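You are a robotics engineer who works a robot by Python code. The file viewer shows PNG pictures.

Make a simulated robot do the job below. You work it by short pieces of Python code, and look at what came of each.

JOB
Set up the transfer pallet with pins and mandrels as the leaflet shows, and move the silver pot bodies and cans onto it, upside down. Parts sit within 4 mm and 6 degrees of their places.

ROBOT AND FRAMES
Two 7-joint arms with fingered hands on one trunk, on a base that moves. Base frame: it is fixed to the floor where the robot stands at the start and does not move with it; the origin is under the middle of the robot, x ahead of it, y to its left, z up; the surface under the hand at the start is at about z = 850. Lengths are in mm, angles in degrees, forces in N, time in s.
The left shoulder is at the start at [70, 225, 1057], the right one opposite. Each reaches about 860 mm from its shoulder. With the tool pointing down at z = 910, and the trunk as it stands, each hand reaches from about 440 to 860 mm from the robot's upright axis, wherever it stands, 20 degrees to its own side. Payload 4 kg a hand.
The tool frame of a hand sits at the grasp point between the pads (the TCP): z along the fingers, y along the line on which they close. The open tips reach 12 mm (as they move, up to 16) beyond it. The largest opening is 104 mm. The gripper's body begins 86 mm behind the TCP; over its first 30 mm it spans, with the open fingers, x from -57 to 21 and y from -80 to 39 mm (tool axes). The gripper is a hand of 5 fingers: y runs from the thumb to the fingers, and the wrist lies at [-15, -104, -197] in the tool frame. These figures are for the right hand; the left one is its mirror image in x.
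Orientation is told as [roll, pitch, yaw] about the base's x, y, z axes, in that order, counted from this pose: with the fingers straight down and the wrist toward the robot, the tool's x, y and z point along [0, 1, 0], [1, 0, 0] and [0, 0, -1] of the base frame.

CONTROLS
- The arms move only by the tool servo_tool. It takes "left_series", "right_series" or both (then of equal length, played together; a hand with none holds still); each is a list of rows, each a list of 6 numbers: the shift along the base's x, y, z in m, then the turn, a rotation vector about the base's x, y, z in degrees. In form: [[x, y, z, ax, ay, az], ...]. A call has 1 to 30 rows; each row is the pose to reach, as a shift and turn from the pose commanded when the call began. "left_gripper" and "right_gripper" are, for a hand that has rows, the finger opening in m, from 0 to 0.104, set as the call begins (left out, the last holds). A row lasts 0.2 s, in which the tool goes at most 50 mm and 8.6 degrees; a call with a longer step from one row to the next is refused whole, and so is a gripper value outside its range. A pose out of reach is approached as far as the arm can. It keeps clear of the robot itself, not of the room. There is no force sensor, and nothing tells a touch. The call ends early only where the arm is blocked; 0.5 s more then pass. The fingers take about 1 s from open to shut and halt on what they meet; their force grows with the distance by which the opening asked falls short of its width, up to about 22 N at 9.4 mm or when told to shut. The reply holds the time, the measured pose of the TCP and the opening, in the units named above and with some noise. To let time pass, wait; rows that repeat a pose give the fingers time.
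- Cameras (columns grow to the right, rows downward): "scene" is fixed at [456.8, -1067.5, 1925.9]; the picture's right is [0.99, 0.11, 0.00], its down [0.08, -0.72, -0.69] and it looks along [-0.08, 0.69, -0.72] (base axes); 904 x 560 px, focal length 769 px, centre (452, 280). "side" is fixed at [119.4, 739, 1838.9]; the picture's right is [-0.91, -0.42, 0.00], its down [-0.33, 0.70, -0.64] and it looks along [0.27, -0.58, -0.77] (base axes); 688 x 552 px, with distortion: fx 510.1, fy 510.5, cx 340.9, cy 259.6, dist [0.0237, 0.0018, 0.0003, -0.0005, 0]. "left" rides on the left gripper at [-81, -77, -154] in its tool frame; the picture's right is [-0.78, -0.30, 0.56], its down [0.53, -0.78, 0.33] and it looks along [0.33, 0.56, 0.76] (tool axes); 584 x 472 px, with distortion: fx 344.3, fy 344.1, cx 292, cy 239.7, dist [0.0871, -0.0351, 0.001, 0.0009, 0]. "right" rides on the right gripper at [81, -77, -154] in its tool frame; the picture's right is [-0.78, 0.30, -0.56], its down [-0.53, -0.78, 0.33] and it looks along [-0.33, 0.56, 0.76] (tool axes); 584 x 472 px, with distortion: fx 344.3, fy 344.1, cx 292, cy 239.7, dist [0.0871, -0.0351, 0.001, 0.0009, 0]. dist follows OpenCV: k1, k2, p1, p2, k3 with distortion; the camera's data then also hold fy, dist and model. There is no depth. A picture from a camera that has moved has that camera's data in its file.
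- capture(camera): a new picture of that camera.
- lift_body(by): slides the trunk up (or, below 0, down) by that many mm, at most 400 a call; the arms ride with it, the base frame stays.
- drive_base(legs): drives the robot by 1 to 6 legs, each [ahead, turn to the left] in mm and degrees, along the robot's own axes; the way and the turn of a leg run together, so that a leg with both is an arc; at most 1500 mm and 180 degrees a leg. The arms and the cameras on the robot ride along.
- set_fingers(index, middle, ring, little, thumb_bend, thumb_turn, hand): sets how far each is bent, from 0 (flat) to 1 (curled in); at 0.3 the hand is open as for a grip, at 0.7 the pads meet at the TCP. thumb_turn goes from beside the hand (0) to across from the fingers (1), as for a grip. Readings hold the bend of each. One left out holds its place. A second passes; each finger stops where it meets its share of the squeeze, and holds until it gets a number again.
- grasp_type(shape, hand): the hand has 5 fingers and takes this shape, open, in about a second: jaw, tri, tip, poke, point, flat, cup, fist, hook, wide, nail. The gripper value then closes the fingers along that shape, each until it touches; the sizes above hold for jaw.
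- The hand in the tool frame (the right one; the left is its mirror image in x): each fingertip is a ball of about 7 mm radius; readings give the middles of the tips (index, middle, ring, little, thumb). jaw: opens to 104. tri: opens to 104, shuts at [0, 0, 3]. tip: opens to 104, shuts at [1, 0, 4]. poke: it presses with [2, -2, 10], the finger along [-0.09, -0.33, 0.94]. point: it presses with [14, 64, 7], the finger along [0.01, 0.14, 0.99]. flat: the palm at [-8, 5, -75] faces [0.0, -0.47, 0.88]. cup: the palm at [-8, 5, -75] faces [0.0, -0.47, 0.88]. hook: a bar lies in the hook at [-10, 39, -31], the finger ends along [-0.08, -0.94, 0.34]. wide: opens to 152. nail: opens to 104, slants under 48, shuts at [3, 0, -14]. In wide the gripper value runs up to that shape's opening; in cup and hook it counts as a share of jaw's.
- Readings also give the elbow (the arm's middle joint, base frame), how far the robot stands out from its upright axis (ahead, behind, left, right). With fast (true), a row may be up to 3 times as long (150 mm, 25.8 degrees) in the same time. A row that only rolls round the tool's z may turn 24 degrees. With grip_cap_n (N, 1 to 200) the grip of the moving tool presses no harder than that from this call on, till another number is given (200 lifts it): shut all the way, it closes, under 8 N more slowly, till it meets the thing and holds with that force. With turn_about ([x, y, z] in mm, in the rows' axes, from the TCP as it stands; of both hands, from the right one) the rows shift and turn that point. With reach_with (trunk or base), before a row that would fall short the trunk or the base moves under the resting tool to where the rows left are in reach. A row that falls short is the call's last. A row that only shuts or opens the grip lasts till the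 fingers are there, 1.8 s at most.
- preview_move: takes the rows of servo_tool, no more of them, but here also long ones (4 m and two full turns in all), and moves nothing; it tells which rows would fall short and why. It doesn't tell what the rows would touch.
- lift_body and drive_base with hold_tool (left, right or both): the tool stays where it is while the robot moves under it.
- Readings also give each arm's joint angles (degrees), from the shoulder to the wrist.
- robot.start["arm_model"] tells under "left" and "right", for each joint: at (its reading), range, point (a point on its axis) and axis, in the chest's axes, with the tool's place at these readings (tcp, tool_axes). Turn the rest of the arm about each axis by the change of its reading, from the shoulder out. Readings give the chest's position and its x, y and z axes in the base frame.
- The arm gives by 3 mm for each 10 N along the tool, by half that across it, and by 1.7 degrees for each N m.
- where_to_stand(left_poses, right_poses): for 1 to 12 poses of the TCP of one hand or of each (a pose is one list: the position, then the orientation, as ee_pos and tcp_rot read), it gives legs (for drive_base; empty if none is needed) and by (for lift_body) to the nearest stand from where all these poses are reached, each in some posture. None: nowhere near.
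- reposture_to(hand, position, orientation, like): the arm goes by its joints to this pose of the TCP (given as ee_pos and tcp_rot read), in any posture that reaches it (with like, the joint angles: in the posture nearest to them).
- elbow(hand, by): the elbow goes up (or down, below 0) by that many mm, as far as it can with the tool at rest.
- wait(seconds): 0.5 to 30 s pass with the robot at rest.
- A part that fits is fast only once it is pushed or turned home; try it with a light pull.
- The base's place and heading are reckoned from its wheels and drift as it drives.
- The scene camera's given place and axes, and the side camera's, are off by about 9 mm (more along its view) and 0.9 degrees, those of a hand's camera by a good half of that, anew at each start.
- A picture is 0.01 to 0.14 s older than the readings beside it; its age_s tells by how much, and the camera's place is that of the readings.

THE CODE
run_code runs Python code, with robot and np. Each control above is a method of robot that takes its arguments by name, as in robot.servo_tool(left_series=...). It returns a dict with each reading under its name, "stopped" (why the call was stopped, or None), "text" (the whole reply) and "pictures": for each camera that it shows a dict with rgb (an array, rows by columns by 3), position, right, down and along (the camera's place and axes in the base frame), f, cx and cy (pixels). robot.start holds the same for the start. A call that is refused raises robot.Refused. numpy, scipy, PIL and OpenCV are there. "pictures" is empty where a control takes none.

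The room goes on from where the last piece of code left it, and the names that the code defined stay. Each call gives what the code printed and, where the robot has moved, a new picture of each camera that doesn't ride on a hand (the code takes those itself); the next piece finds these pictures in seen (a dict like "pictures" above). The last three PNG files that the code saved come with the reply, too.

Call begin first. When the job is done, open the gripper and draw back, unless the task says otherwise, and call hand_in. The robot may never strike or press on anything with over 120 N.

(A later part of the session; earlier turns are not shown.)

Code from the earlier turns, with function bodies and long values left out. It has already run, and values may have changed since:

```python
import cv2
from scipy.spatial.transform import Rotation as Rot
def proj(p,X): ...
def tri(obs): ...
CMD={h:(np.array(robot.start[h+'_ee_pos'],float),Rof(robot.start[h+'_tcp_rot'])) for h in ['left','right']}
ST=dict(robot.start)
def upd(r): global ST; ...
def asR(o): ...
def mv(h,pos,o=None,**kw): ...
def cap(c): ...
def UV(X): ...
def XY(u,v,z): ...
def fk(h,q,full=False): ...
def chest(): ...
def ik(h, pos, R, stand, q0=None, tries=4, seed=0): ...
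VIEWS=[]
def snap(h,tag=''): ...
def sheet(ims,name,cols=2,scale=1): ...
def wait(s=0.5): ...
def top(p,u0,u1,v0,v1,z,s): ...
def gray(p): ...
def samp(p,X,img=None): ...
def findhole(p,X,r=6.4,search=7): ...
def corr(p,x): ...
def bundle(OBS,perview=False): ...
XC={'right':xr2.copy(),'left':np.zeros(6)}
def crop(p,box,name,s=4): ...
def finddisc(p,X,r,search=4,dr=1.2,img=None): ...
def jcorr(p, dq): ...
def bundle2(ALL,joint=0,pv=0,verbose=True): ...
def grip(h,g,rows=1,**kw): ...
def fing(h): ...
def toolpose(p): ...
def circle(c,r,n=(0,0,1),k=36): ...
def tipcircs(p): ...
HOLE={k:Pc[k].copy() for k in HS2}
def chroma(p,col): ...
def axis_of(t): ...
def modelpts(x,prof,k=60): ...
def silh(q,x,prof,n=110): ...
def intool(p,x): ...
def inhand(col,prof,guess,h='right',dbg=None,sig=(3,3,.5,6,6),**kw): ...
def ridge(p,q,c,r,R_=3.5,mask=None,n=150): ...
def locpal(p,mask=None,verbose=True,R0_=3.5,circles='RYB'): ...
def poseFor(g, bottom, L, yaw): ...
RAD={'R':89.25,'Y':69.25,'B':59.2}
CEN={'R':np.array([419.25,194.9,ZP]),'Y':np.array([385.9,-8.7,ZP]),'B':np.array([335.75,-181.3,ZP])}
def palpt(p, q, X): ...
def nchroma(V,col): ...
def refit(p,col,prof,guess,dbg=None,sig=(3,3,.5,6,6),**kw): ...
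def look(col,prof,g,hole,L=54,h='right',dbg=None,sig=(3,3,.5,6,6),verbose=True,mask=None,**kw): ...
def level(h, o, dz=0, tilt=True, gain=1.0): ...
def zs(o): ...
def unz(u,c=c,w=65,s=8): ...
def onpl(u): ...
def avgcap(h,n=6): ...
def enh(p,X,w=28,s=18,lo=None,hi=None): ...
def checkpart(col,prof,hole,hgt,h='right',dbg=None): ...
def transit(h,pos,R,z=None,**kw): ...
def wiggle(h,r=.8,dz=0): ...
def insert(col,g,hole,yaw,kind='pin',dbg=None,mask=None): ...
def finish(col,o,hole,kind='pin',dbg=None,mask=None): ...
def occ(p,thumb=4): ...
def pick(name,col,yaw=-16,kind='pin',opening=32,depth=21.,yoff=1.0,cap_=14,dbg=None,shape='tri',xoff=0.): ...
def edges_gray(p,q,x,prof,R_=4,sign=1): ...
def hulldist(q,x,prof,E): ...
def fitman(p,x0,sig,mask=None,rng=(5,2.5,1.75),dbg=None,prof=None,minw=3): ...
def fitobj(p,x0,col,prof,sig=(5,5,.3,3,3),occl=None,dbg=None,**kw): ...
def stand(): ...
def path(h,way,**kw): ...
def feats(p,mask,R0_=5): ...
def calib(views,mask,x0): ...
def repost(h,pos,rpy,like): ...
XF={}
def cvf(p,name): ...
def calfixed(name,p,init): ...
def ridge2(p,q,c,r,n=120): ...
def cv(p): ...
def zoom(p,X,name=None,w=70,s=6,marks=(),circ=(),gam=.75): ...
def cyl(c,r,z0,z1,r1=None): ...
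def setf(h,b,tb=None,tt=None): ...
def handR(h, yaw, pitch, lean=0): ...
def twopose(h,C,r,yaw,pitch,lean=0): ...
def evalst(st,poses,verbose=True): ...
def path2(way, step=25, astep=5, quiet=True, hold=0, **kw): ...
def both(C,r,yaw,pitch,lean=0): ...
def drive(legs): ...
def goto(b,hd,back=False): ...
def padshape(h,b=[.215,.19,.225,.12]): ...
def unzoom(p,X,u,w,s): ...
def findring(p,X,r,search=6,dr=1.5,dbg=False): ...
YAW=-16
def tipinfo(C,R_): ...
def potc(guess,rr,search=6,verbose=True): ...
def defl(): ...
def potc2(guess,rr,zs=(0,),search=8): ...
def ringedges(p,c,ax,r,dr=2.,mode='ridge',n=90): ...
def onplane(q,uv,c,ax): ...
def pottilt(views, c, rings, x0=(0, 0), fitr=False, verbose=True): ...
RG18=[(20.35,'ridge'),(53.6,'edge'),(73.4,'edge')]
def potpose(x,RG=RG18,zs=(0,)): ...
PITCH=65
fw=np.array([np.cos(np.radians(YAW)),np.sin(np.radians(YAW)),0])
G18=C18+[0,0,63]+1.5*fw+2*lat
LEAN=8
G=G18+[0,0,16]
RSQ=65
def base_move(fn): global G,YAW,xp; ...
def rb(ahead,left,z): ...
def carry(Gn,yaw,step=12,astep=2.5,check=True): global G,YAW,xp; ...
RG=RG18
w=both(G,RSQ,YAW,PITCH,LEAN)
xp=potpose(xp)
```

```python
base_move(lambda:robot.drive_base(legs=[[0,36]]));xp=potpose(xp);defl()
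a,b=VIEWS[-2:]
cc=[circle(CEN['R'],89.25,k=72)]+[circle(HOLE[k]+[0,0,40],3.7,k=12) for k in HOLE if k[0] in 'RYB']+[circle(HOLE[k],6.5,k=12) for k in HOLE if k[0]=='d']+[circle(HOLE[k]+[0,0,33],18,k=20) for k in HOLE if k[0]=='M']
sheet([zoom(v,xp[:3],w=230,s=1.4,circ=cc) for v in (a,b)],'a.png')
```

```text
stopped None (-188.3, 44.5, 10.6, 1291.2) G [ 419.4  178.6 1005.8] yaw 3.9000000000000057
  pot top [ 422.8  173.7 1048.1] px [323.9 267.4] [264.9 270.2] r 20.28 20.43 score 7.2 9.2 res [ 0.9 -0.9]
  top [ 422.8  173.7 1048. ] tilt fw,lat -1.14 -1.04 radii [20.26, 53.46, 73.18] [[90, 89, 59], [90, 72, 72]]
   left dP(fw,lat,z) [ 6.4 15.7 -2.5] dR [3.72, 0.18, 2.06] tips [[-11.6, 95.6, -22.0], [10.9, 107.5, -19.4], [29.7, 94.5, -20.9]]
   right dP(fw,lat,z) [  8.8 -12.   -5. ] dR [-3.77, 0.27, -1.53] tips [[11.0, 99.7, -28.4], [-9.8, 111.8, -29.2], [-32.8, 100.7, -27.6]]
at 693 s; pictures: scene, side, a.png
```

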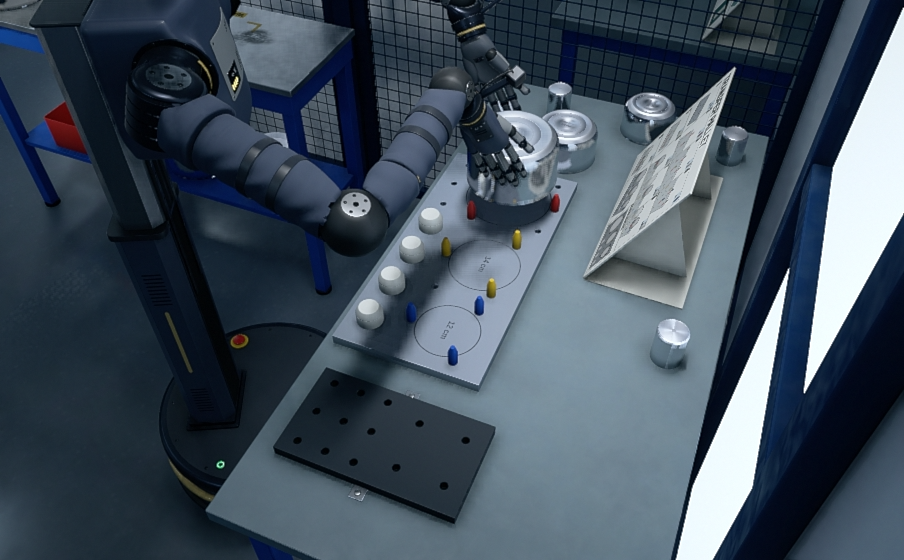

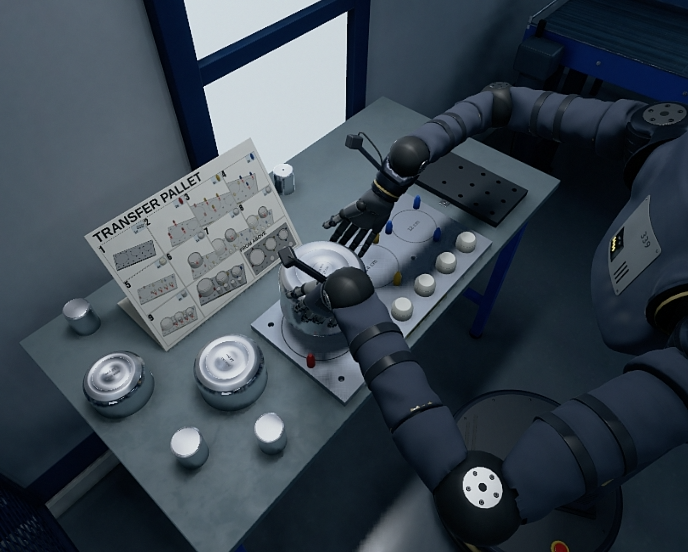

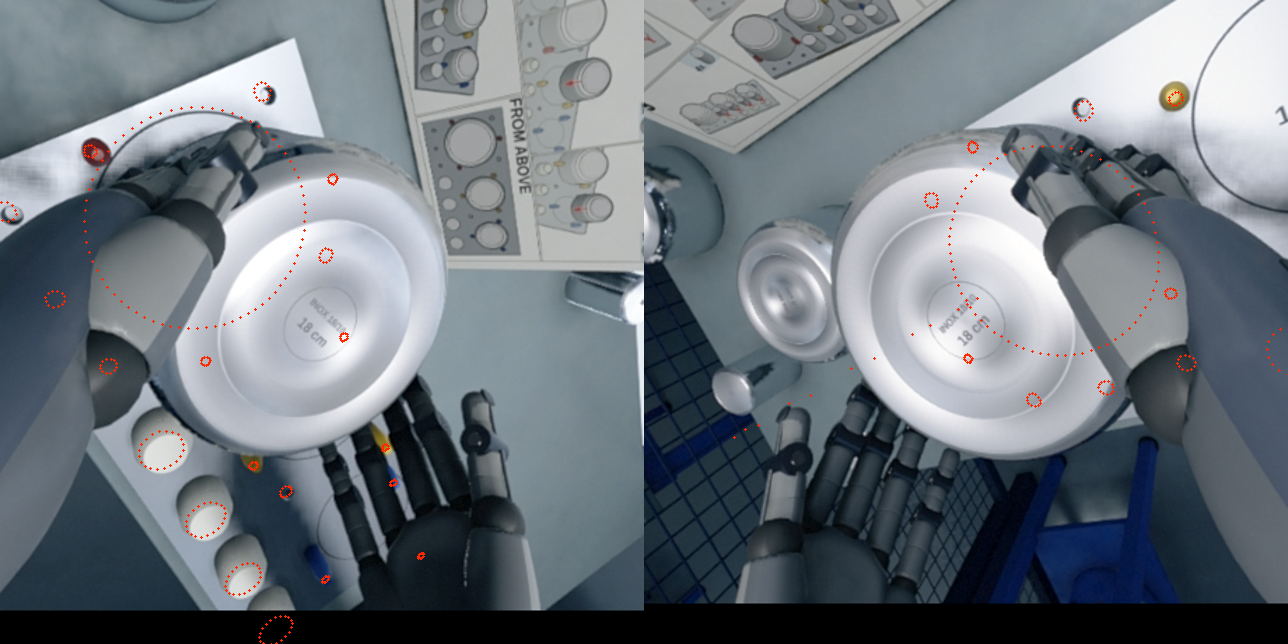

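```python
def cv(p):
    if 'fix' in p: return p['fix']
    if 'hand' in p: return corr(p,XC[p['hand']])
    if p['rgb'].shape[1]==904: return corr(p,XF['scene'])
    return corr(p,XF['side'])
def potmask(p,xp,R_,Hh):
    m=np.zeros((472,584),'u1');ax=axis_of(xp[3:5]);pts=np.vstack([circle(xp[:3]-ax*d,r,ax) for d,r in ((0,R_-12),(15,R_+3),(Hh,R_+3))])
    cv2.fillConvexPoly(m,cv2.convexHull(proj(cv(p),pts).astype('i4')),1)
    poly=np.array([(285,130),(310,125),(335,165),(420,165),(584,280),(584,472),(330,472),(320,200)],'i4')
    if p['hand']=='left': poly[:,0]=583-poly[:,0]
    cv2.fillPoly(m,[poly],1);return m
def potrel(cen,R_,Hh,show_=False,circles='RYB',R0_=6):
    global xp
    xp=potpose(xp,RG);vs=VIEWS[-2:];outs=[];fx=[]
    for v in vs:
        q,xl,E,hs=locpal(v,potmask(v,xp,R_,Hh),R0_=R0_,circles=circles)
        Hh_=palpt(v,q,cen);outs.append(Hh_);w=dict(v);w['fix']=q;fx.append(w)
    T=np.mean([xp[:3]-o+cen for o in outs],0)
    da,db=[findring(w,T,RG[0][0],search=4,dr=.5) for w in fx];T,e=tri([(fx[0]['fix'],da['uv']),(fx[1]['fix'],db['uv'])])
    y=pottilt(fx,T,RG,x0=xp[3:5]);bot=y[:3]-axis_of(y[3:5])*Hh
    print('  target in arm frame',outs,'res',e[0],'RIM - PLACE',np.round(bot-cen,1).tolist())
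    if show_:
        cc=[circle(CEN[n],RAD[n],k=72) for n in 'RYB']+[circle(HOLE[k]+[0,0,40],3.7,k=12) for k in HOLE if k[0] in 'RYB']+[circle(HOLE[k],6.5,k=12) for k in HOLE if k[0]=='d']+[circle(HOLE[k]+[0,0,33],18,k=20) for k in HOLE if k[0]=='M']
        rim=[circle(bot,R_,axis_of(y[3:5]),72),circle(y[:3],RG[0][0],axis_of(y[3:5]),20)]
        sheet([zoom(w,y[:3],w=230,s=1.4,circ=cc) for w in fx]+[zoom(cap('scene'),bot+[0,0,40],w=70,s=4.6,circ=rim),zoom(cap('side'),bot+[0,0,40],w=64,s=5,circ=rim)],'a.png')
    return bot-cen,y
d,y=potrel(CEN['R'],90,105)
carry(G-[d[0],d[1],d[2]-55],0,check=False);wait(.5)
d,y=potrel(CEN['R'],90,105,True);print(ST['left_joint angles'],ST['right_joint angles'])
```

```text
pot top [ 422.8  173.7 1048.2] px [324.  267.4] [264.9 270.2] r 20.17 20.34 score 7.2 8.7 res [ 0.9 -0.9]
  top [ 422.8  173.7 1048. ] tilt fw,lat -1.15 -1.07 radii [20.25, 53.44, 73.18] [[88, 89, 59], [90, 72, 70]]
loc [-1.34, 4.62, -0.85, 0.12, -0.04, 0.25] {'R': (27, 0.03), 'Y': (3, 0.36), 'B': (10, 0.18)} {'d1': [0.1, 0.3], 'd4': [-0.1, 0.1]}
loc [-3.18, -0.34, 0.44, -0.04, -0.02, 0.2] {'Y': (90, 0.03)} {'d2': [0.1, -0.1]}
  top [ 420.5  176.3 1045.6] tilt fw,lat -1.11 -1.4 radii [20.45, 53.92, 73.89] [[89, 89, 57], [90, 84, 72]]
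  target in arm frame [array([420.5, 190.2, 868.5]), array([422.6, 195.2, 867.2])] res [-0.2  0.3] RIM - PLACE [3.1, -15.9, 73.1]
  pot top [ 417.7  192.  1027.9] px [324.  267.3] [265.  270.4] r 20.0 20.39 score 7.3 9.3 res [-0.  0.]
  top [ 417.7  192.  1028.2] tilt fw,lat -1.04 -1.59 radii [20.36, 53.71, 73.58] [[87, 90, 59], [90, 83, 71]]
loc [-0.7, 1.72, -0.17, -0.09, 0.07, 0.19] {'Y': (12, 0.07)} {'d1': [0.1, -0.0], 'd3': [0.6, 1.0]}
loc [-0.04, 0.06, -0.01, -0.03, 0.01, 0.07] {'R': (2, 0.22), 'Y': (75, 0.02)} {'d2': [0.4, -0.4]}
  top [ 417.5  193.1 1027.3] tilt fw,lat -1.02 -1.56 radii [20.45, 53.96, 73.91] [[87, 85, 60], [90, 84, 71]]
  target in arm frame [array([419.8, 193.1, 867.7]), array([419.3, 194.8, 867.6])] res [ 0.2 -0.2] RIM - PLACE [0.1, 1.1, 54.7]
[76.6, 42.9, -82.0, 91.8, -88.6, 53.3, -62.4] [69.0, 32.2, -74.8, 102.2, 57.1, -63.2, 163.6]
at 695 s; pictures: scene, side, a.png
```

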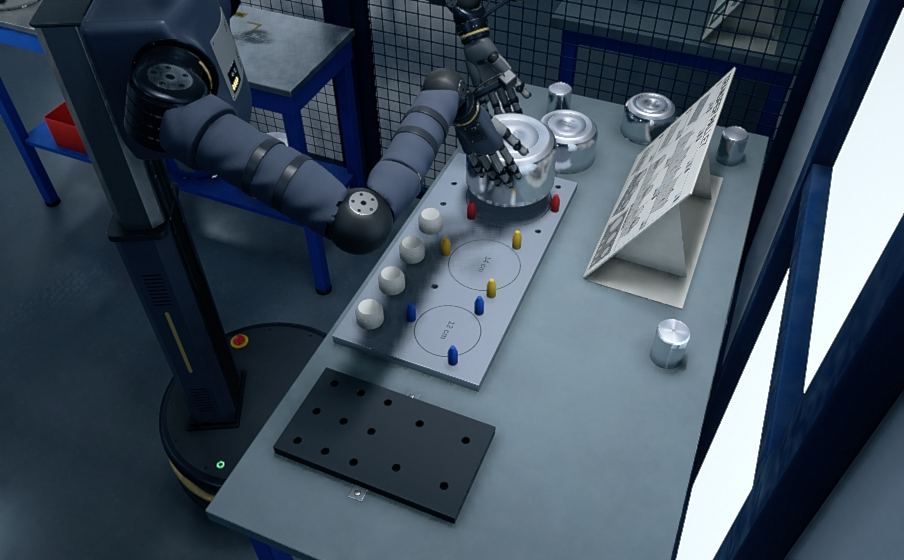

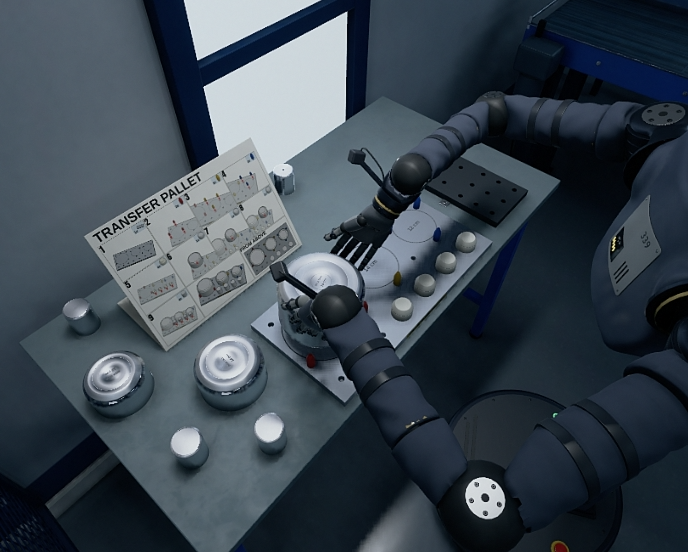

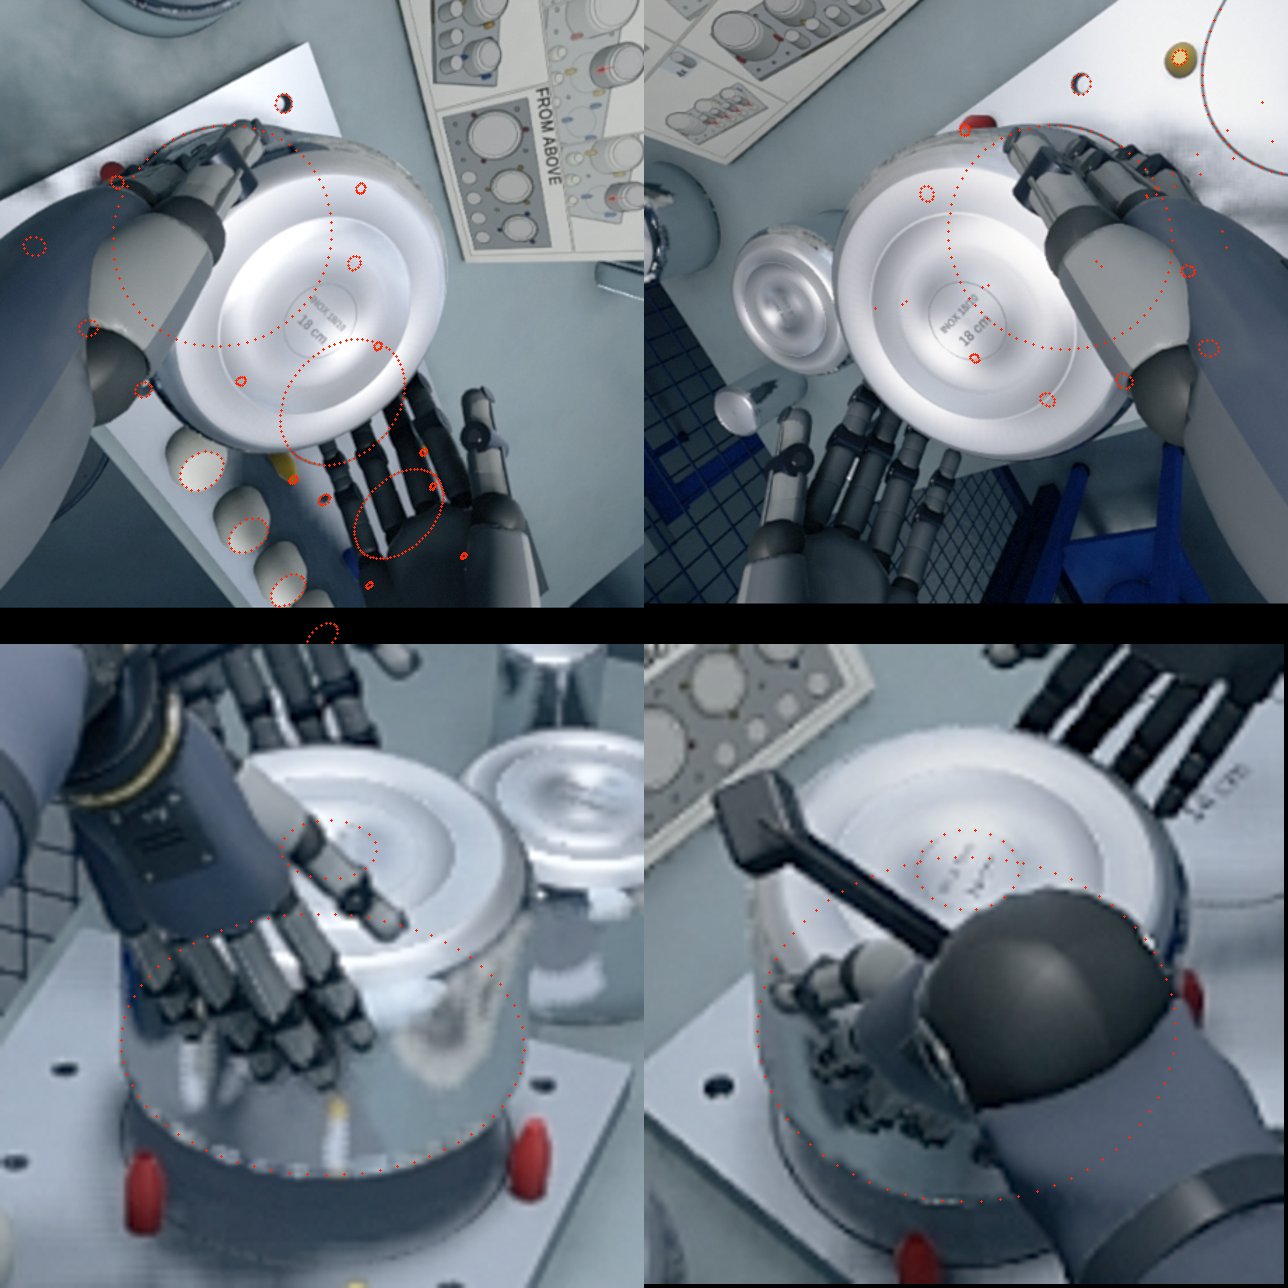

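```python
d,y=potrel(CEN['R'],90,105,show_=True)
print(d,y)
defl()
```

```text
pot top [ 417.8  192.  1027.9] px [324.1 267.3] [264.9 270.4] r 20.15 20.56 score 6.9 9.1 res [-0.  0.]
  top [ 417.7  192.  1028.2] tilt fw,lat -1.02 -1.61 radii [20.36, 53.65, 73.58] [[90, 89, 57], [90, 84, 71]]
loc [-0.7, 1.72, -0.18, -0.09, 0.07, 0.19] {'Y': (12, 0.07)} {'d1': [0.1, -0.0], 'd3': [0.6, 1.0]}
loc [-0.03, 0.06, -0.01, -0.03, 0.0, 0.07] {'R': (2, 0.22), 'Y': (75, 0.02)} {'d2': [0.4, -0.4]}
  top [ 417.5  193.1 1027.3] tilt fw,lat -1.01 -1.6 radii [20.45, 53.9, 73.91] [[90, 89, 58], [90, 84, 71]]
  target in arm frame [array([419.8, 193.1, 867.8]), array([419.3, 194.8, 867.6])] res [ 0.2 -0.2] RIM - PLACE [0.1, 1.1, 54.7]
[ 0.1  1.1 54.7] [ 417.5  193.1 1027.3   -1.    -1.6   -0.2    0.5    0.2   -0.5   20.5   53.9   73.9]
   left dP(fw,lat,z) [ 5.5 18.6 -3.9] dR [3.87, 0.05, 2.06] tips [[-11.6, 95.6, -22.0], [10.9, 107.5, -19.4], [29.7, 94.5, -20.9]]
   right dP(fw,lat,z) [  6.3 -11.1  -4.6] dR [-3.9, 0.37, -1.55] tips [[11.0, 99.7, -28.4], [-9.8, 111.8, -29.2], [-32.8, 100.7, -27.6]]
at 695 s; pictures: a.png
```

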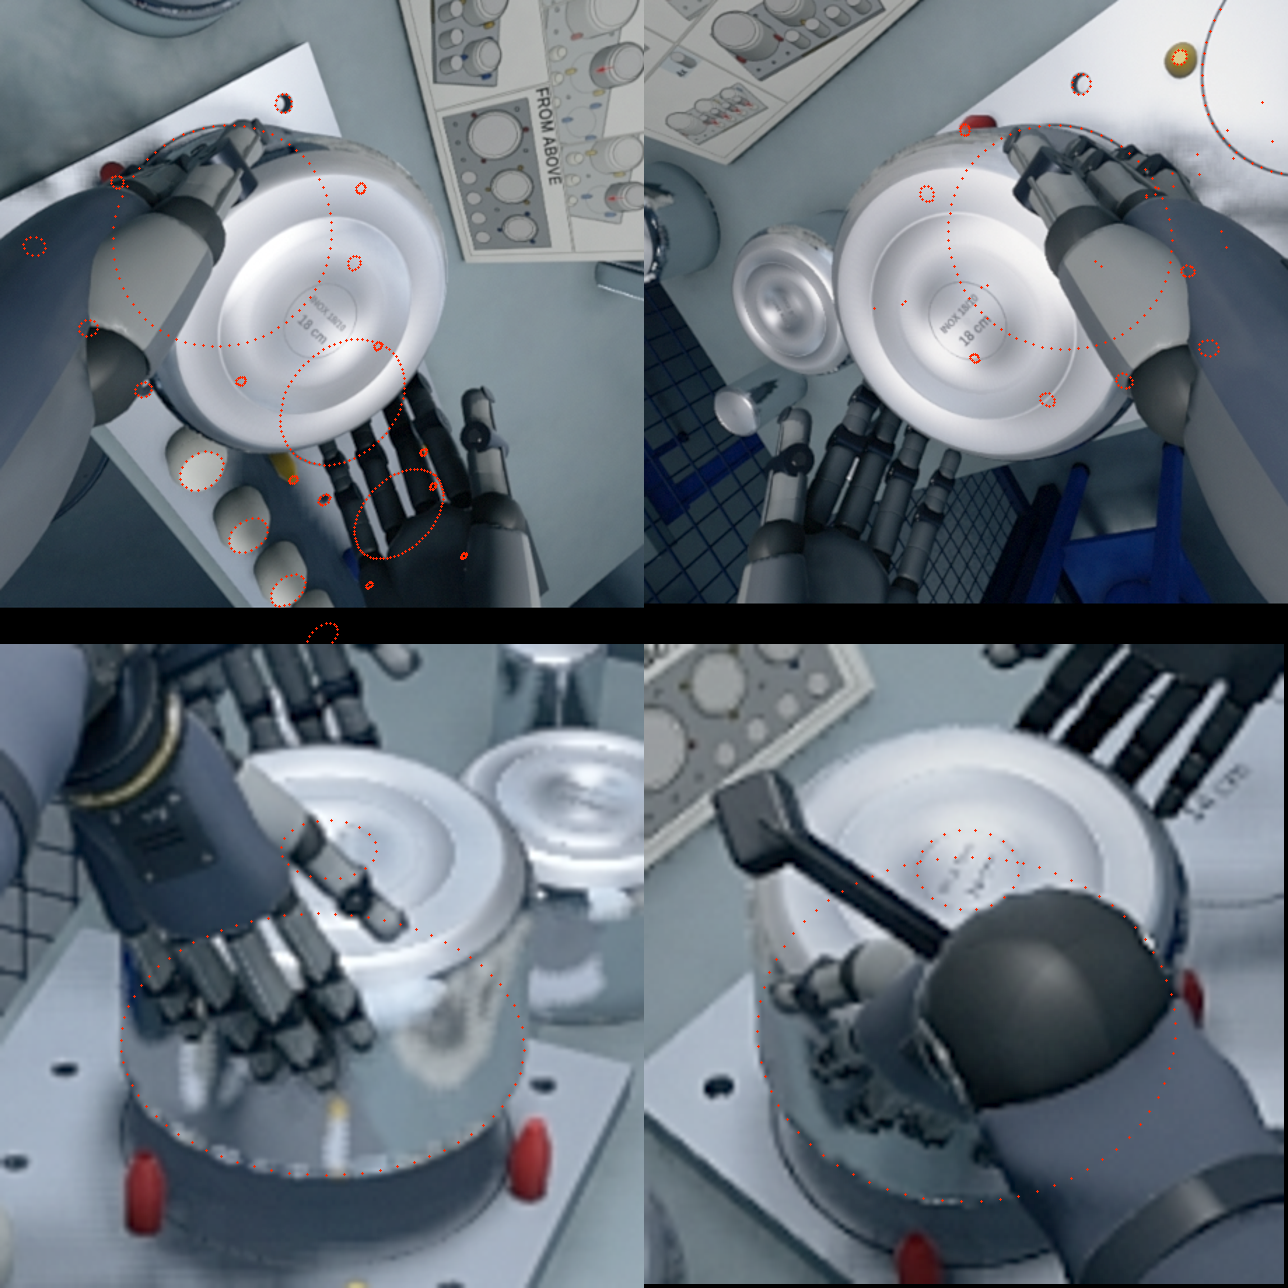

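```python
carry(G-[0,0.8,22],YAW,check=False);wait(.5)
d,y=potrel(CEN['R'],90,105,show_=False)
defl()
```

```text
pot top [ 418.5  190.1 1007.7] px [324. 267.] [264.9 270.6] r 20.29 20.62 score 7.0 10.0 res [ 0.5 -0.6]
  top [ 418.5  190.1 1007.8] tilt fw,lat -1.06 -1.68 radii [20.32, 53.55, 73.37] [[90, 88, 61], [90, 82, 72]]
loc [-0.44, 3.66, -1.24, 0.16, -0.02, 0.18] {'Y': (17, 0.08)} {'d1': [0.1, 0.0]}
loc [-1.68, 0.32, -0.23, 0.01, -0.01, 0.24] {'Y': (71, 0.02)} {'d2': [0.2, -0.1]}
  top [ 417.5  192.3 1005.6] tilt fw,lat -1.06 -2.01 radii [20.46, 53.86, 73.9] [[90, 87, 61], [90, 84, 72]]
  target in arm frame [array([419.6, 191.2, 868.9]), array([421. , 194.5, 867.8])] res [-0.2  0.2] RIM - PLACE [0.2, 1.1, 33.1]
   left dP(fw,lat,z) [ 5.7 17.7 -1.9] dR [3.71, 0.13, 1.98] tips [[-11.6, 95.6, -22.0], [10.9, 107.5, -19.4], [29.7, 94.5, -20.9]]
   right dP(fw,lat,z) [  7.8 -11.1  -4.5] dR [-3.82, 0.33, -1.54] tips [[11.0, 99.7, -28.4], [-9.8, 111.8, -29.2], [-32.8, 100.7, -27.6]]
at 696 s; pictures: scene, side
```

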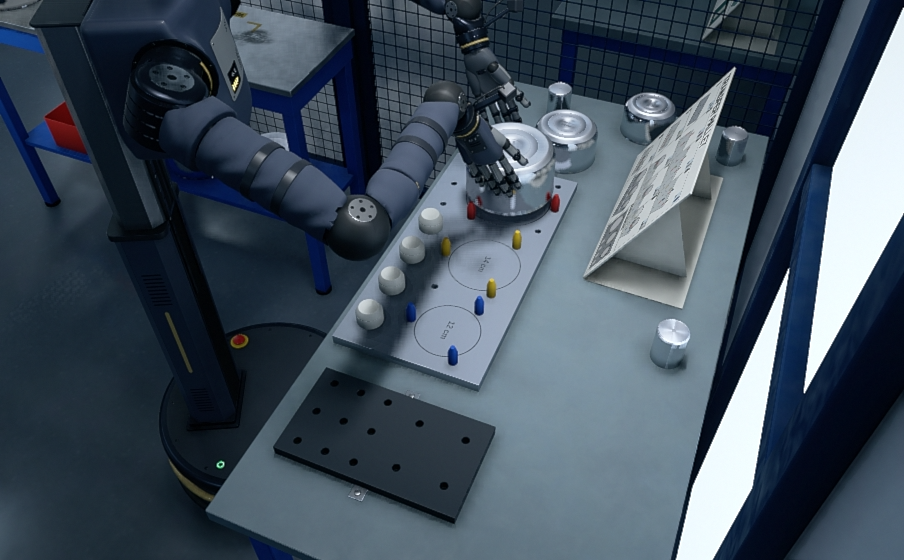

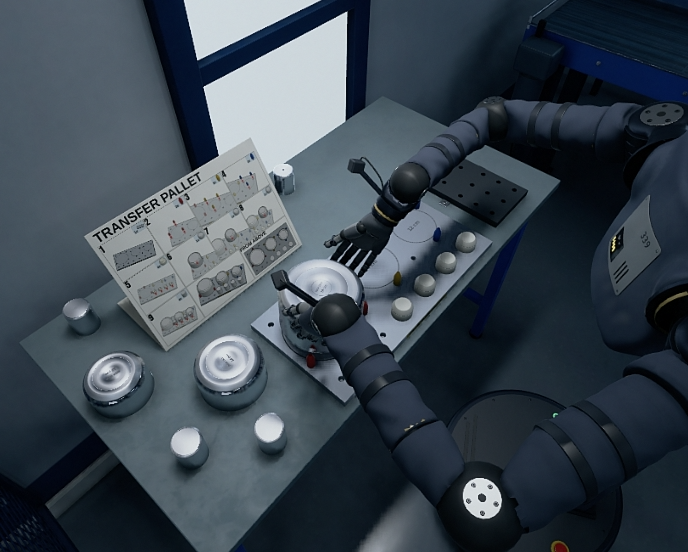

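```python
carry(G-[0,0.3,18],YAW,check=False);wait(.5)
d,y=potrel(CEN['R'],90,105,show_=True)
defl()
```

```text
pot top [418.6 191.2 989.5] px [324. 267.] [265.  270.6] r 20.07 20.55 score 7.2 9.6 res [ 0.6 -0.6]
  top [418.6 191.1 989.6] tilt fw,lat -1.14 -1.92 radii [20.34, 53.54, 73.46] [[90, 88, 58], [90, 83, 72]]
loc [-1.55, 2.2, -0.56, 0.05, 0.02, 0.16] {'Y': (22, 0.06)} {'d1': [0.1, -0.0]}
loc [-2.39, -0.75, -0.57, 0.04, -0.01, 0.2] {'Y': (67, 0.02)} {'d2': [0.2, -0.1]}
  top [416.7 191.8 987.7] tilt fw,lat -1.11 -1.98 radii [20.48, 53.89, 73.96] [[90, 88, 59], [90, 84, 73]]
  target in arm frame [array([420.7, 192.6, 868.2]), array([421.7, 195.6, 868.1])] res [-0.  0.] RIM - PLACE [-0.5, 0.6, 15.2]
   left dP(fw,lat,z) [ 5.6 18.6 -2.6] dR [3.8, -0.01, 2.13] tips [[-11.6, 95.6, -22.0], [10.9, 107.5, -19.4], [29.7, 94.5, -20.9]]
   right dP(fw,lat,z) [  7.8 -10.4  -3.9] dR [-3.77, 0.27, -1.48] tips [[11.0, 99.7, -28.4], [-9.8, 111.8, -29.2], [-32.8, 100.7, -27.6]]
at 697 s; pictures: scene, side, a.png
```

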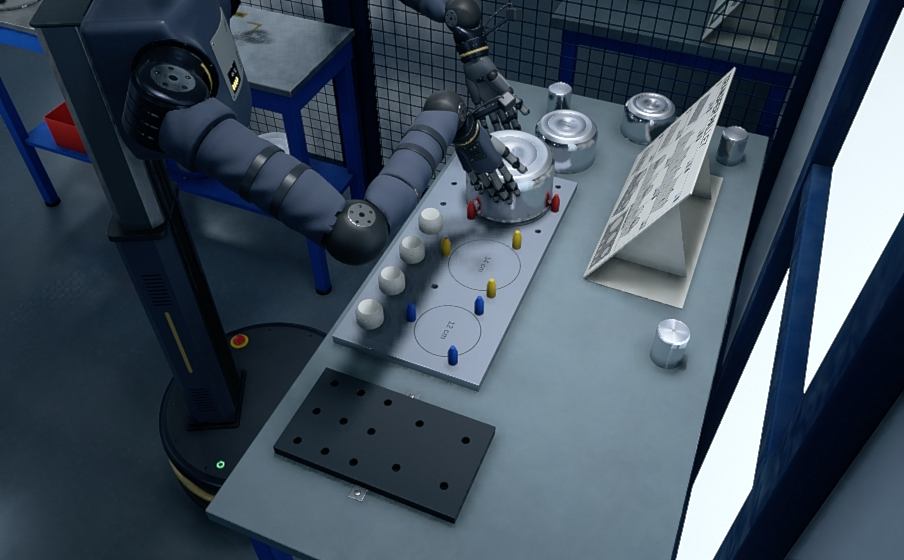

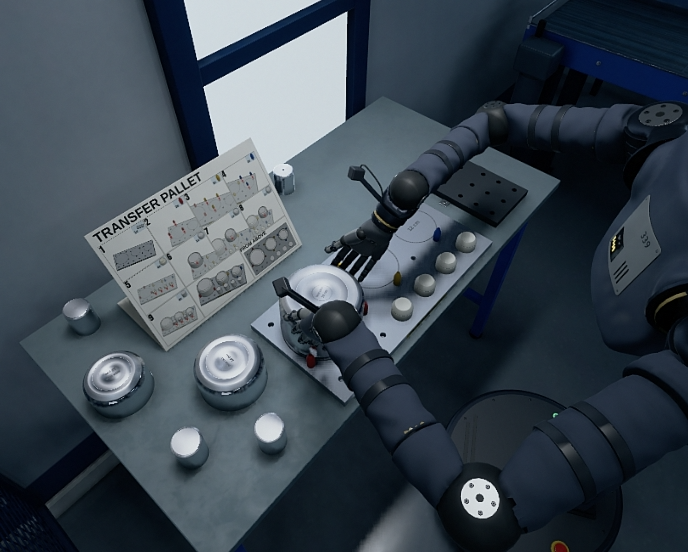

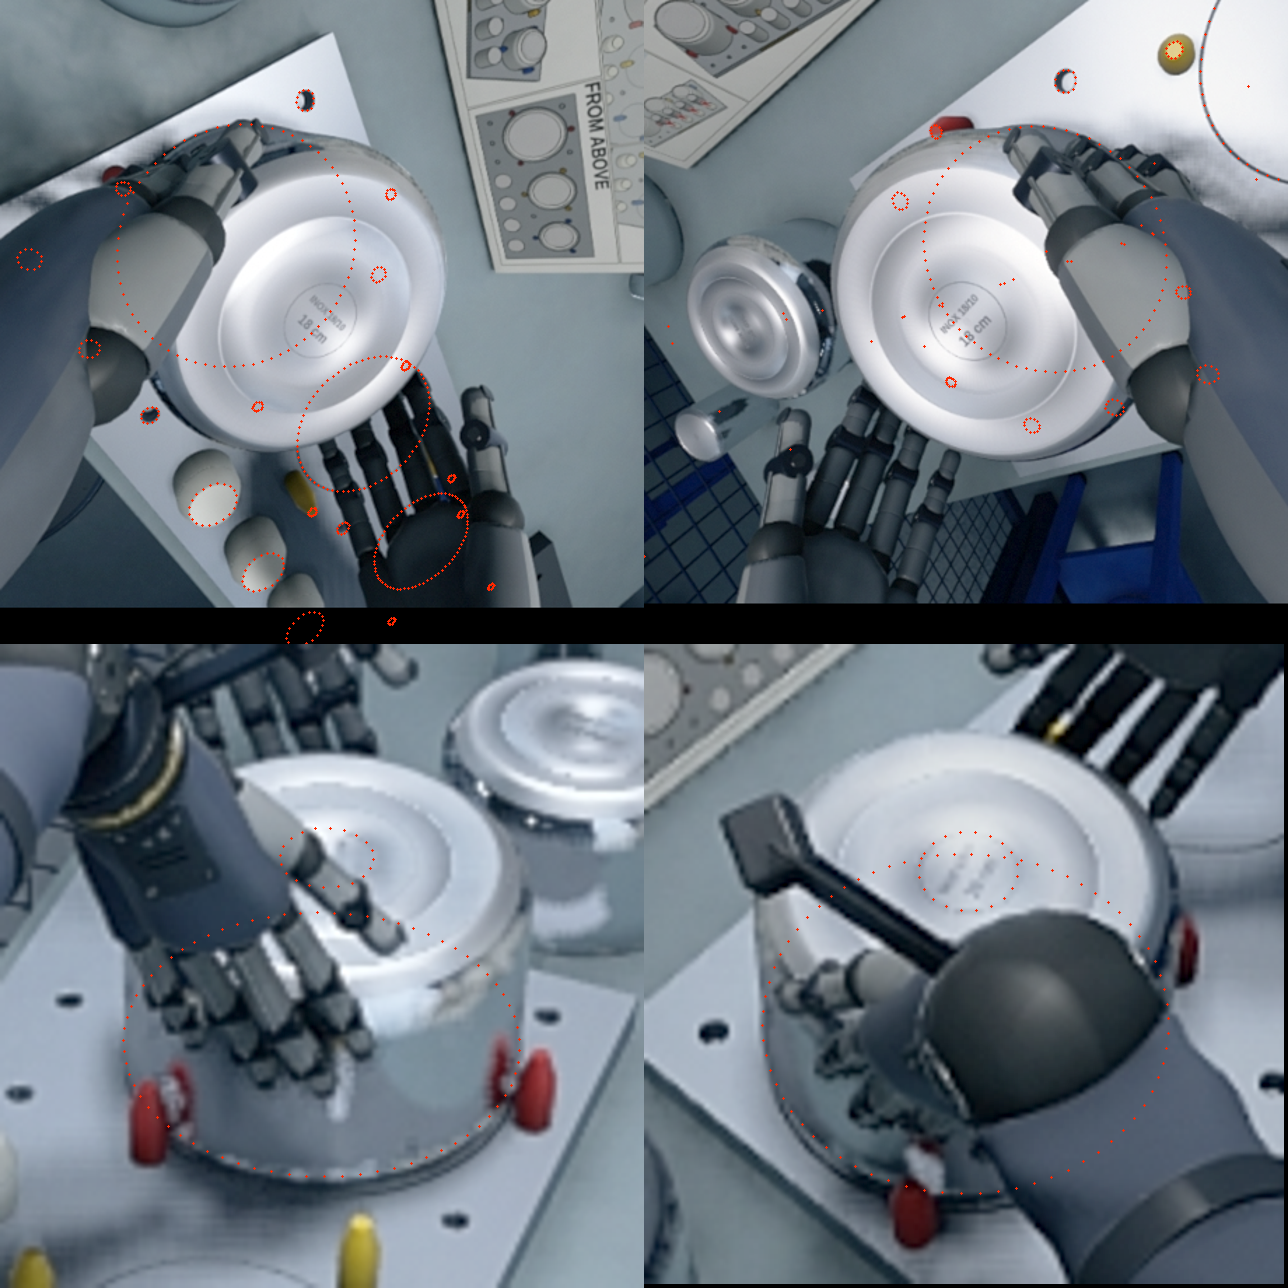

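```python
carry(G-[0,0,9],YAW,check=False);carry(G-[0,0,5],YAW,check=False);carry(G-[0,0,4],YAW,check=False);wait(.5)
xp[2]+=2
d,y=potrel(CEN['R'],90,105,show_=False)
defl()
```

```text
pot top [418.3 191.5 975.7] px [326.3 266.3] [262.7 270. ] r 20.42 20.49 score 8.8 8.9 res [ 0.2 -0.2]
  top [418.3 191.5 975.7] tilt fw,lat 0.03 -0.24 radii [20.27, 53.48, 73.24] [[90, 89, 61], [89, 88, 75]]
loc [-0.05, 3.74, -0.63, 0.06, 0.01, 0.14] {'Y': (22, 0.07)} {'d1': [0.1, -0.0]}
loc [-0.29, 0.07, -0.17, 0.0, -0.0, 0.25] {'Y': (65, 0.02)} {'d2': [0.2, -0.1]}
  top [418.2 193.6 973.6] tilt fw,lat 0.06 -0.37 radii [20.44, 53.87, 73.87] [[90, 89, 61], [89, 88, 75]]
  target in arm frame [array([419.2, 191.1, 868.3]), array([419.7, 194.7, 867.8])] res [-0.1  0.1] RIM - PLACE [-1.1, -0.6, 1.0]
   left dP(fw,lat,z) [ 4.3 17.7 -1.4] dR [3.97, -0.07, 2.14] tips [[-10.6, 94.6, -23.2], [10.9, 107.5, -19.4], [29.7, 94.5, -20.9]]
   right dP(fw,lat,z) [  5.6 -10.3  -0.2] dR [-4.25, -0.08, -1.5] tips [[12.6, 100.1, -27.7], [-10.1, 110.9, -28.3], [-32.0, 101.0, -28.1]]
at 700 s; pictures: scene, side
```

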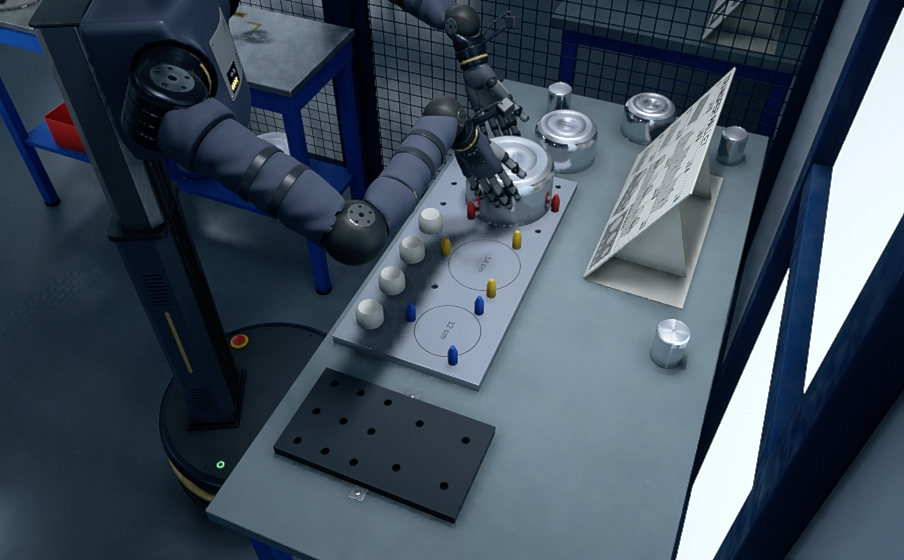

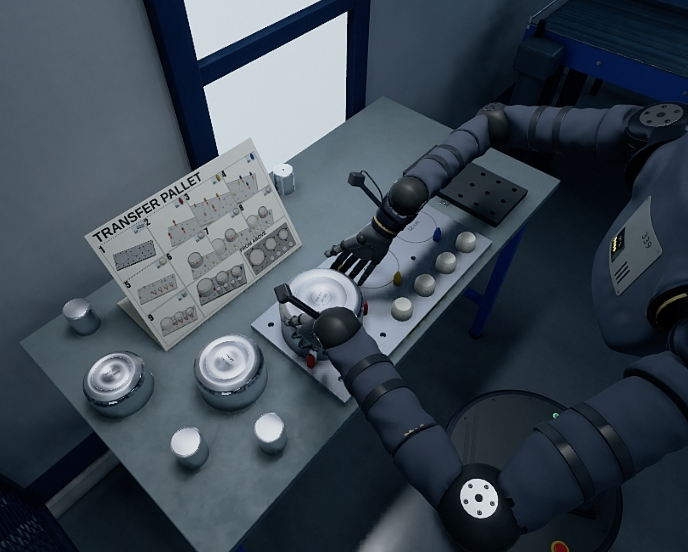

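```python
for r_ in (70,76,82,90,98):
    path2([both(G,r_,YAW,PITCH,LEAN)],step=4,tol=36)
wait(.5)
for h in ('left','right'): upd(robot.grasp_type(shape='flat',hand=h))
path2([both(G,108,YAW,PITCH,LEAN)],step=5,tol=20);wait(.5)
d,y=potrel(CEN['R'],90,105,show_=False)
path2([both(G+[0,0,90],110,YAW,PITCH,LEAN)],step=20,tol=20);wait(.5)
d,y=potrel(CEN['R'],90,105,show_=True)
print(ST['left_joint angles'],ST['right_joint angles'])
```

```text
pot top [415.2 194.7 973.7] px [335.8 276.4] [240.3 289.1] r 20.18 20.28 score 5.9 5.0 res [ 0.9 -1. ]
  top [415.2 194.8 974.1] tilt fw,lat -0.02 -0.17 radii [20.39, 53.65, 73.74] [[87, 87, 76], [57, 90, 82]]
loc [0.35, 3.63, -0.19, 0.06, -0.0, 0.13] {'Y': (3, 0.04), 'B': (6, 0.1)} {'d1': [0.0, -0.0]}
loc [-1.63, 1.39, 0.37, -0.04, -0.02, 0.23] {'Y': (41, 0.03)} {'d2': [0.1, -0.1]}
  top [414.5 197.7 973.3] tilt fw,lat -0.01 -0.23 radii [20.45, 53.77, 74.08] [[87, 87, 78], [59, 90, 84]]
  target in arm frame [array([418.8, 191.2, 867.8]), array([421.1, 193.4, 867.3])] res [-0.2  0.3] RIM - PLACE [-4.7, 3.2, 0.7]
  pot top [415.7 196.1 974.2] px [288.3 238.7] [288.5 247.4] r 20.44 20.54 score 6.9 6.9 res [ 0.2 -0.2]
  top [415.7 196.1 975. ] tilt fw,lat 0.13 -0.32 radii [20.44, 53.69, 73.9] [[81, 79, 58], [87, 81, 67]]
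loc [-0.92, 2.7, -0.1, -0.03, -0.07, 0.31] {'Y': (50, 0.11), 'B': (4, 0.09)} {'d1': [0.0, 0.6]}
loc [-1.19, 1.04, -0.73, 0.08, -0.04, 0.26] {'Y': (110, 0.03)} {'d2': [0.1, -0.3]}
  top [414.6 197.9 973.5] tilt fw,lat 0.17 -0.27 radii [20.53, 53.94, 74.14] [[81, 78, 54], [87, 81, 66]]
  target in arm frame [array([419.8, 192. , 867.6]), array([420.7, 193.7, 868.2])] res [-0.1  0.1] RIM - PLACE [-5.0, 3.5, 1.0]
[76.2, 46.1, -76.5, 89.7, -80.5, 57.2, -71.0] [70.3, 39.6, -72.1, 107.3, 63.6, -60.6, 159.7]
at 710 s; pictures: scene, side, a.png
```

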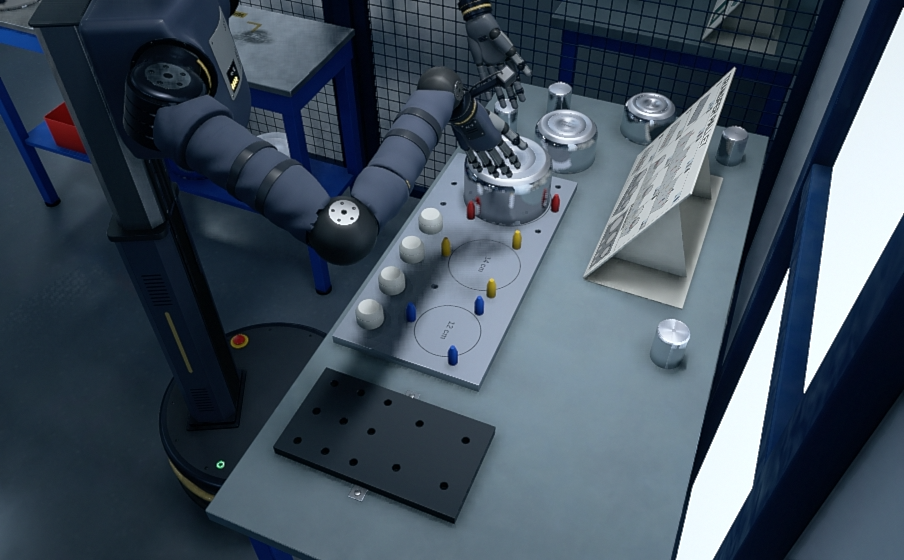

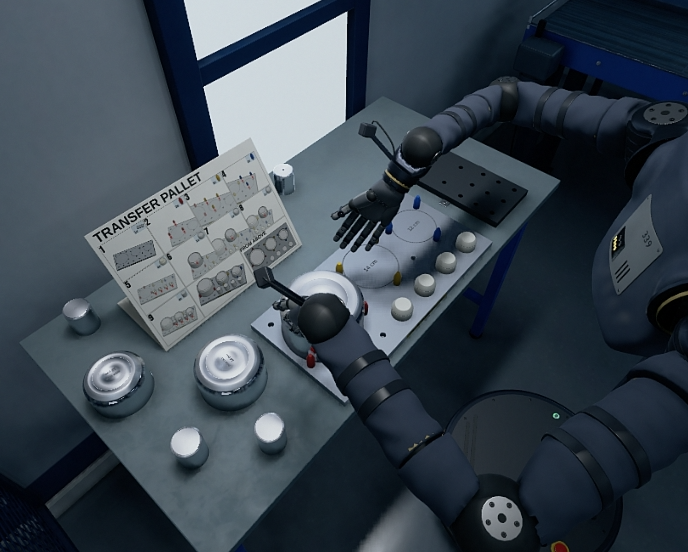

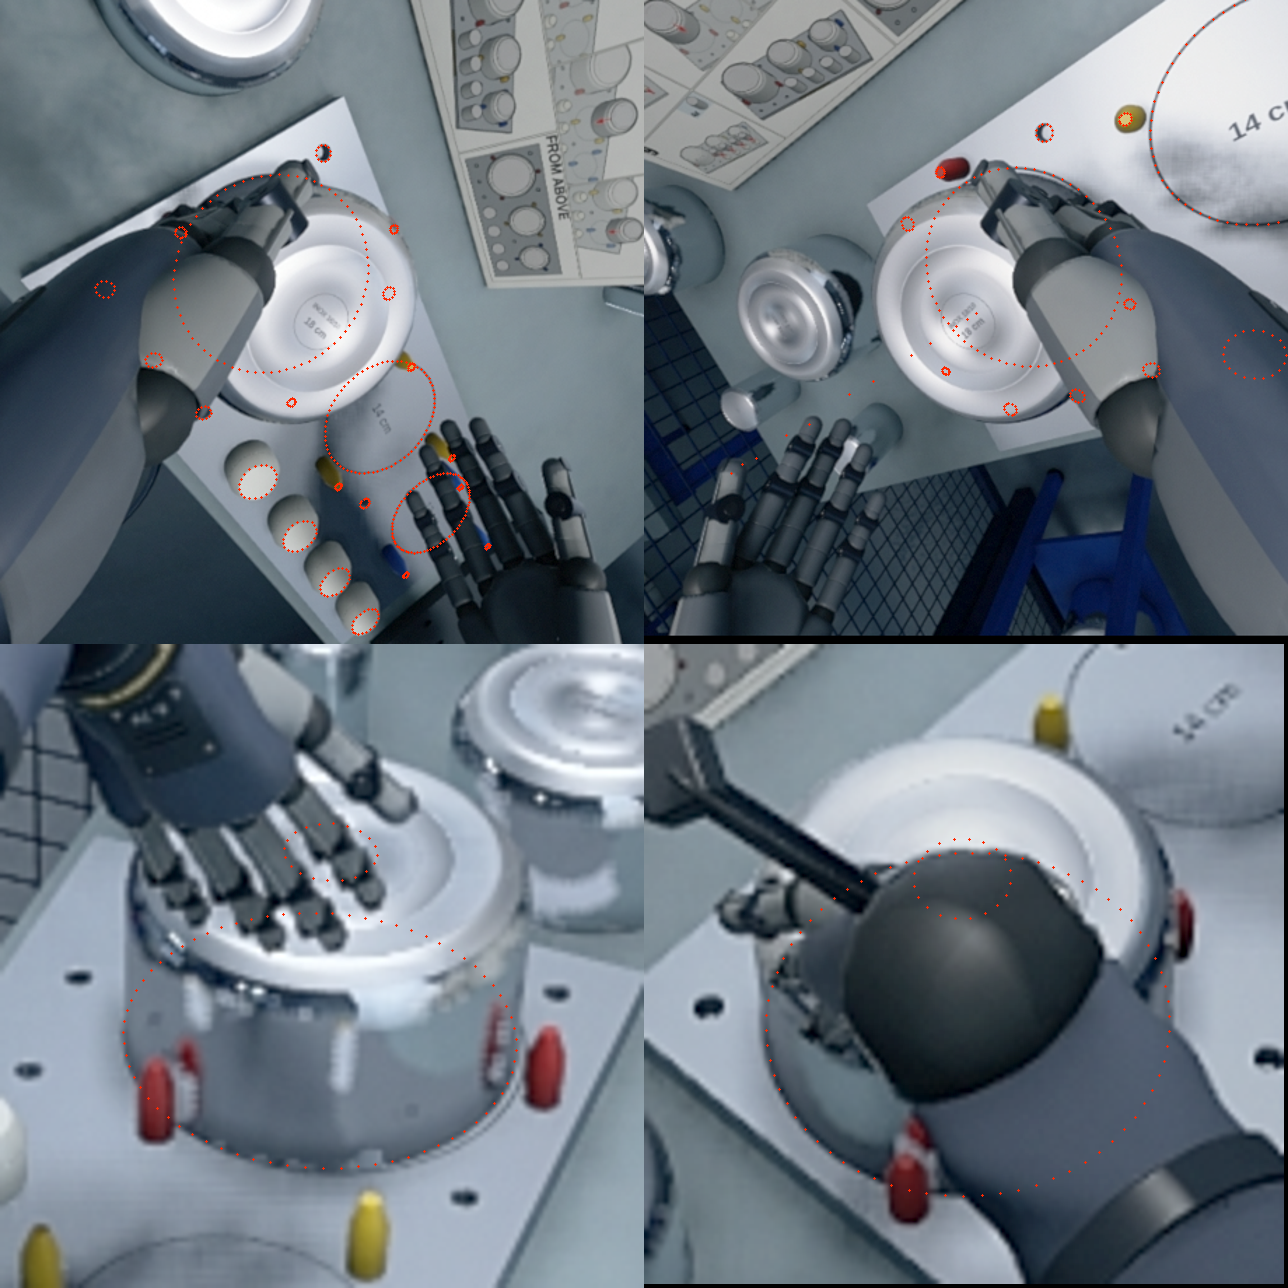

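```python
print(RAD, {k:np.round(HOLE[k],1).tolist() for k in HOLE})
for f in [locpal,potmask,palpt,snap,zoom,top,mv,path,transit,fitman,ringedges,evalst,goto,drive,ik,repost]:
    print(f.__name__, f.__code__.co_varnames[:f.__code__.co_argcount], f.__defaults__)
path2([both(G+[0,0,100],175,YAW,PITCH,LEAN)],step=25,tol=20);wait(.5)
d,y=potrel(CEN['R'],90,105,show_=False)
a,b=VIEWS[-2:]
sheet([zoom(a,CEN['R']+[0,0,40],w=130,s=3),zoom(b,CEN['R']+[0,0,40],w=130,s=3)],'a.png')
print(ST['left_joint angles'],ST['right_joint angles'])
```

```text
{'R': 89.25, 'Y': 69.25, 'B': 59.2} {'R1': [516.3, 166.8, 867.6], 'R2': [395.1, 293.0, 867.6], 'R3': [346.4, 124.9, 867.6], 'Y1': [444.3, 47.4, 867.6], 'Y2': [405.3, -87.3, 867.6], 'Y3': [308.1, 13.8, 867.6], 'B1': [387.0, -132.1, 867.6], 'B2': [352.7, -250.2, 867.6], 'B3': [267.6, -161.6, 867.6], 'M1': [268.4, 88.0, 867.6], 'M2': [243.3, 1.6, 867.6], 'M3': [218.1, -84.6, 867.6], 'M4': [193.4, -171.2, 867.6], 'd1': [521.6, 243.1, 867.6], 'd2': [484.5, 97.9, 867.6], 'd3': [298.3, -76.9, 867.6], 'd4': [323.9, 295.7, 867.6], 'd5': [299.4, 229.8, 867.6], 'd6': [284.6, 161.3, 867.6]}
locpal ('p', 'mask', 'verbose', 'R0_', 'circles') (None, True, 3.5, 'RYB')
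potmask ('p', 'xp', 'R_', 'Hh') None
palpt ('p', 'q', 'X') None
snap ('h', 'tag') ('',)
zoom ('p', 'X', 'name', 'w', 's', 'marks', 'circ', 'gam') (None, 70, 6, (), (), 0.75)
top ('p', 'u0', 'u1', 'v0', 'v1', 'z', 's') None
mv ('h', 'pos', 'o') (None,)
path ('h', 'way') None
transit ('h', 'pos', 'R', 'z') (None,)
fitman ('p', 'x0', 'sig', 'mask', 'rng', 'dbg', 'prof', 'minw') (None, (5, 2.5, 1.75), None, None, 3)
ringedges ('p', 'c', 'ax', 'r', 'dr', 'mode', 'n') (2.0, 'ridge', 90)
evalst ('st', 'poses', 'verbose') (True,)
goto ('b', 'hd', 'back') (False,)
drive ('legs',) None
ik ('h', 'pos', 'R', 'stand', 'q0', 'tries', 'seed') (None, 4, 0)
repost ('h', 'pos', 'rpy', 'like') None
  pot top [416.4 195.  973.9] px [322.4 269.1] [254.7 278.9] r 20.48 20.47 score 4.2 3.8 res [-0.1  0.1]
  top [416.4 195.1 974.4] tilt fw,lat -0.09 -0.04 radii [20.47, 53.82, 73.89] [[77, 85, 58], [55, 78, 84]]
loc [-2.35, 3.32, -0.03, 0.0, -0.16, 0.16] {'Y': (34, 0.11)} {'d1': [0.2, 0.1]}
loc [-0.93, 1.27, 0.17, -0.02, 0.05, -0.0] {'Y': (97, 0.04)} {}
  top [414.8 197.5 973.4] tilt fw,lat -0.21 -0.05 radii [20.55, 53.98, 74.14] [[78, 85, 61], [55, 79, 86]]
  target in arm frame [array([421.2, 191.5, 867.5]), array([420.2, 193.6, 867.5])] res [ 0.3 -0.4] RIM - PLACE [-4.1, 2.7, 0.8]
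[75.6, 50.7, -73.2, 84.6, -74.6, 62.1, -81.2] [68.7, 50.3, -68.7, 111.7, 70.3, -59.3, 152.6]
at 711 s; pictures: scene, side, a.png
```

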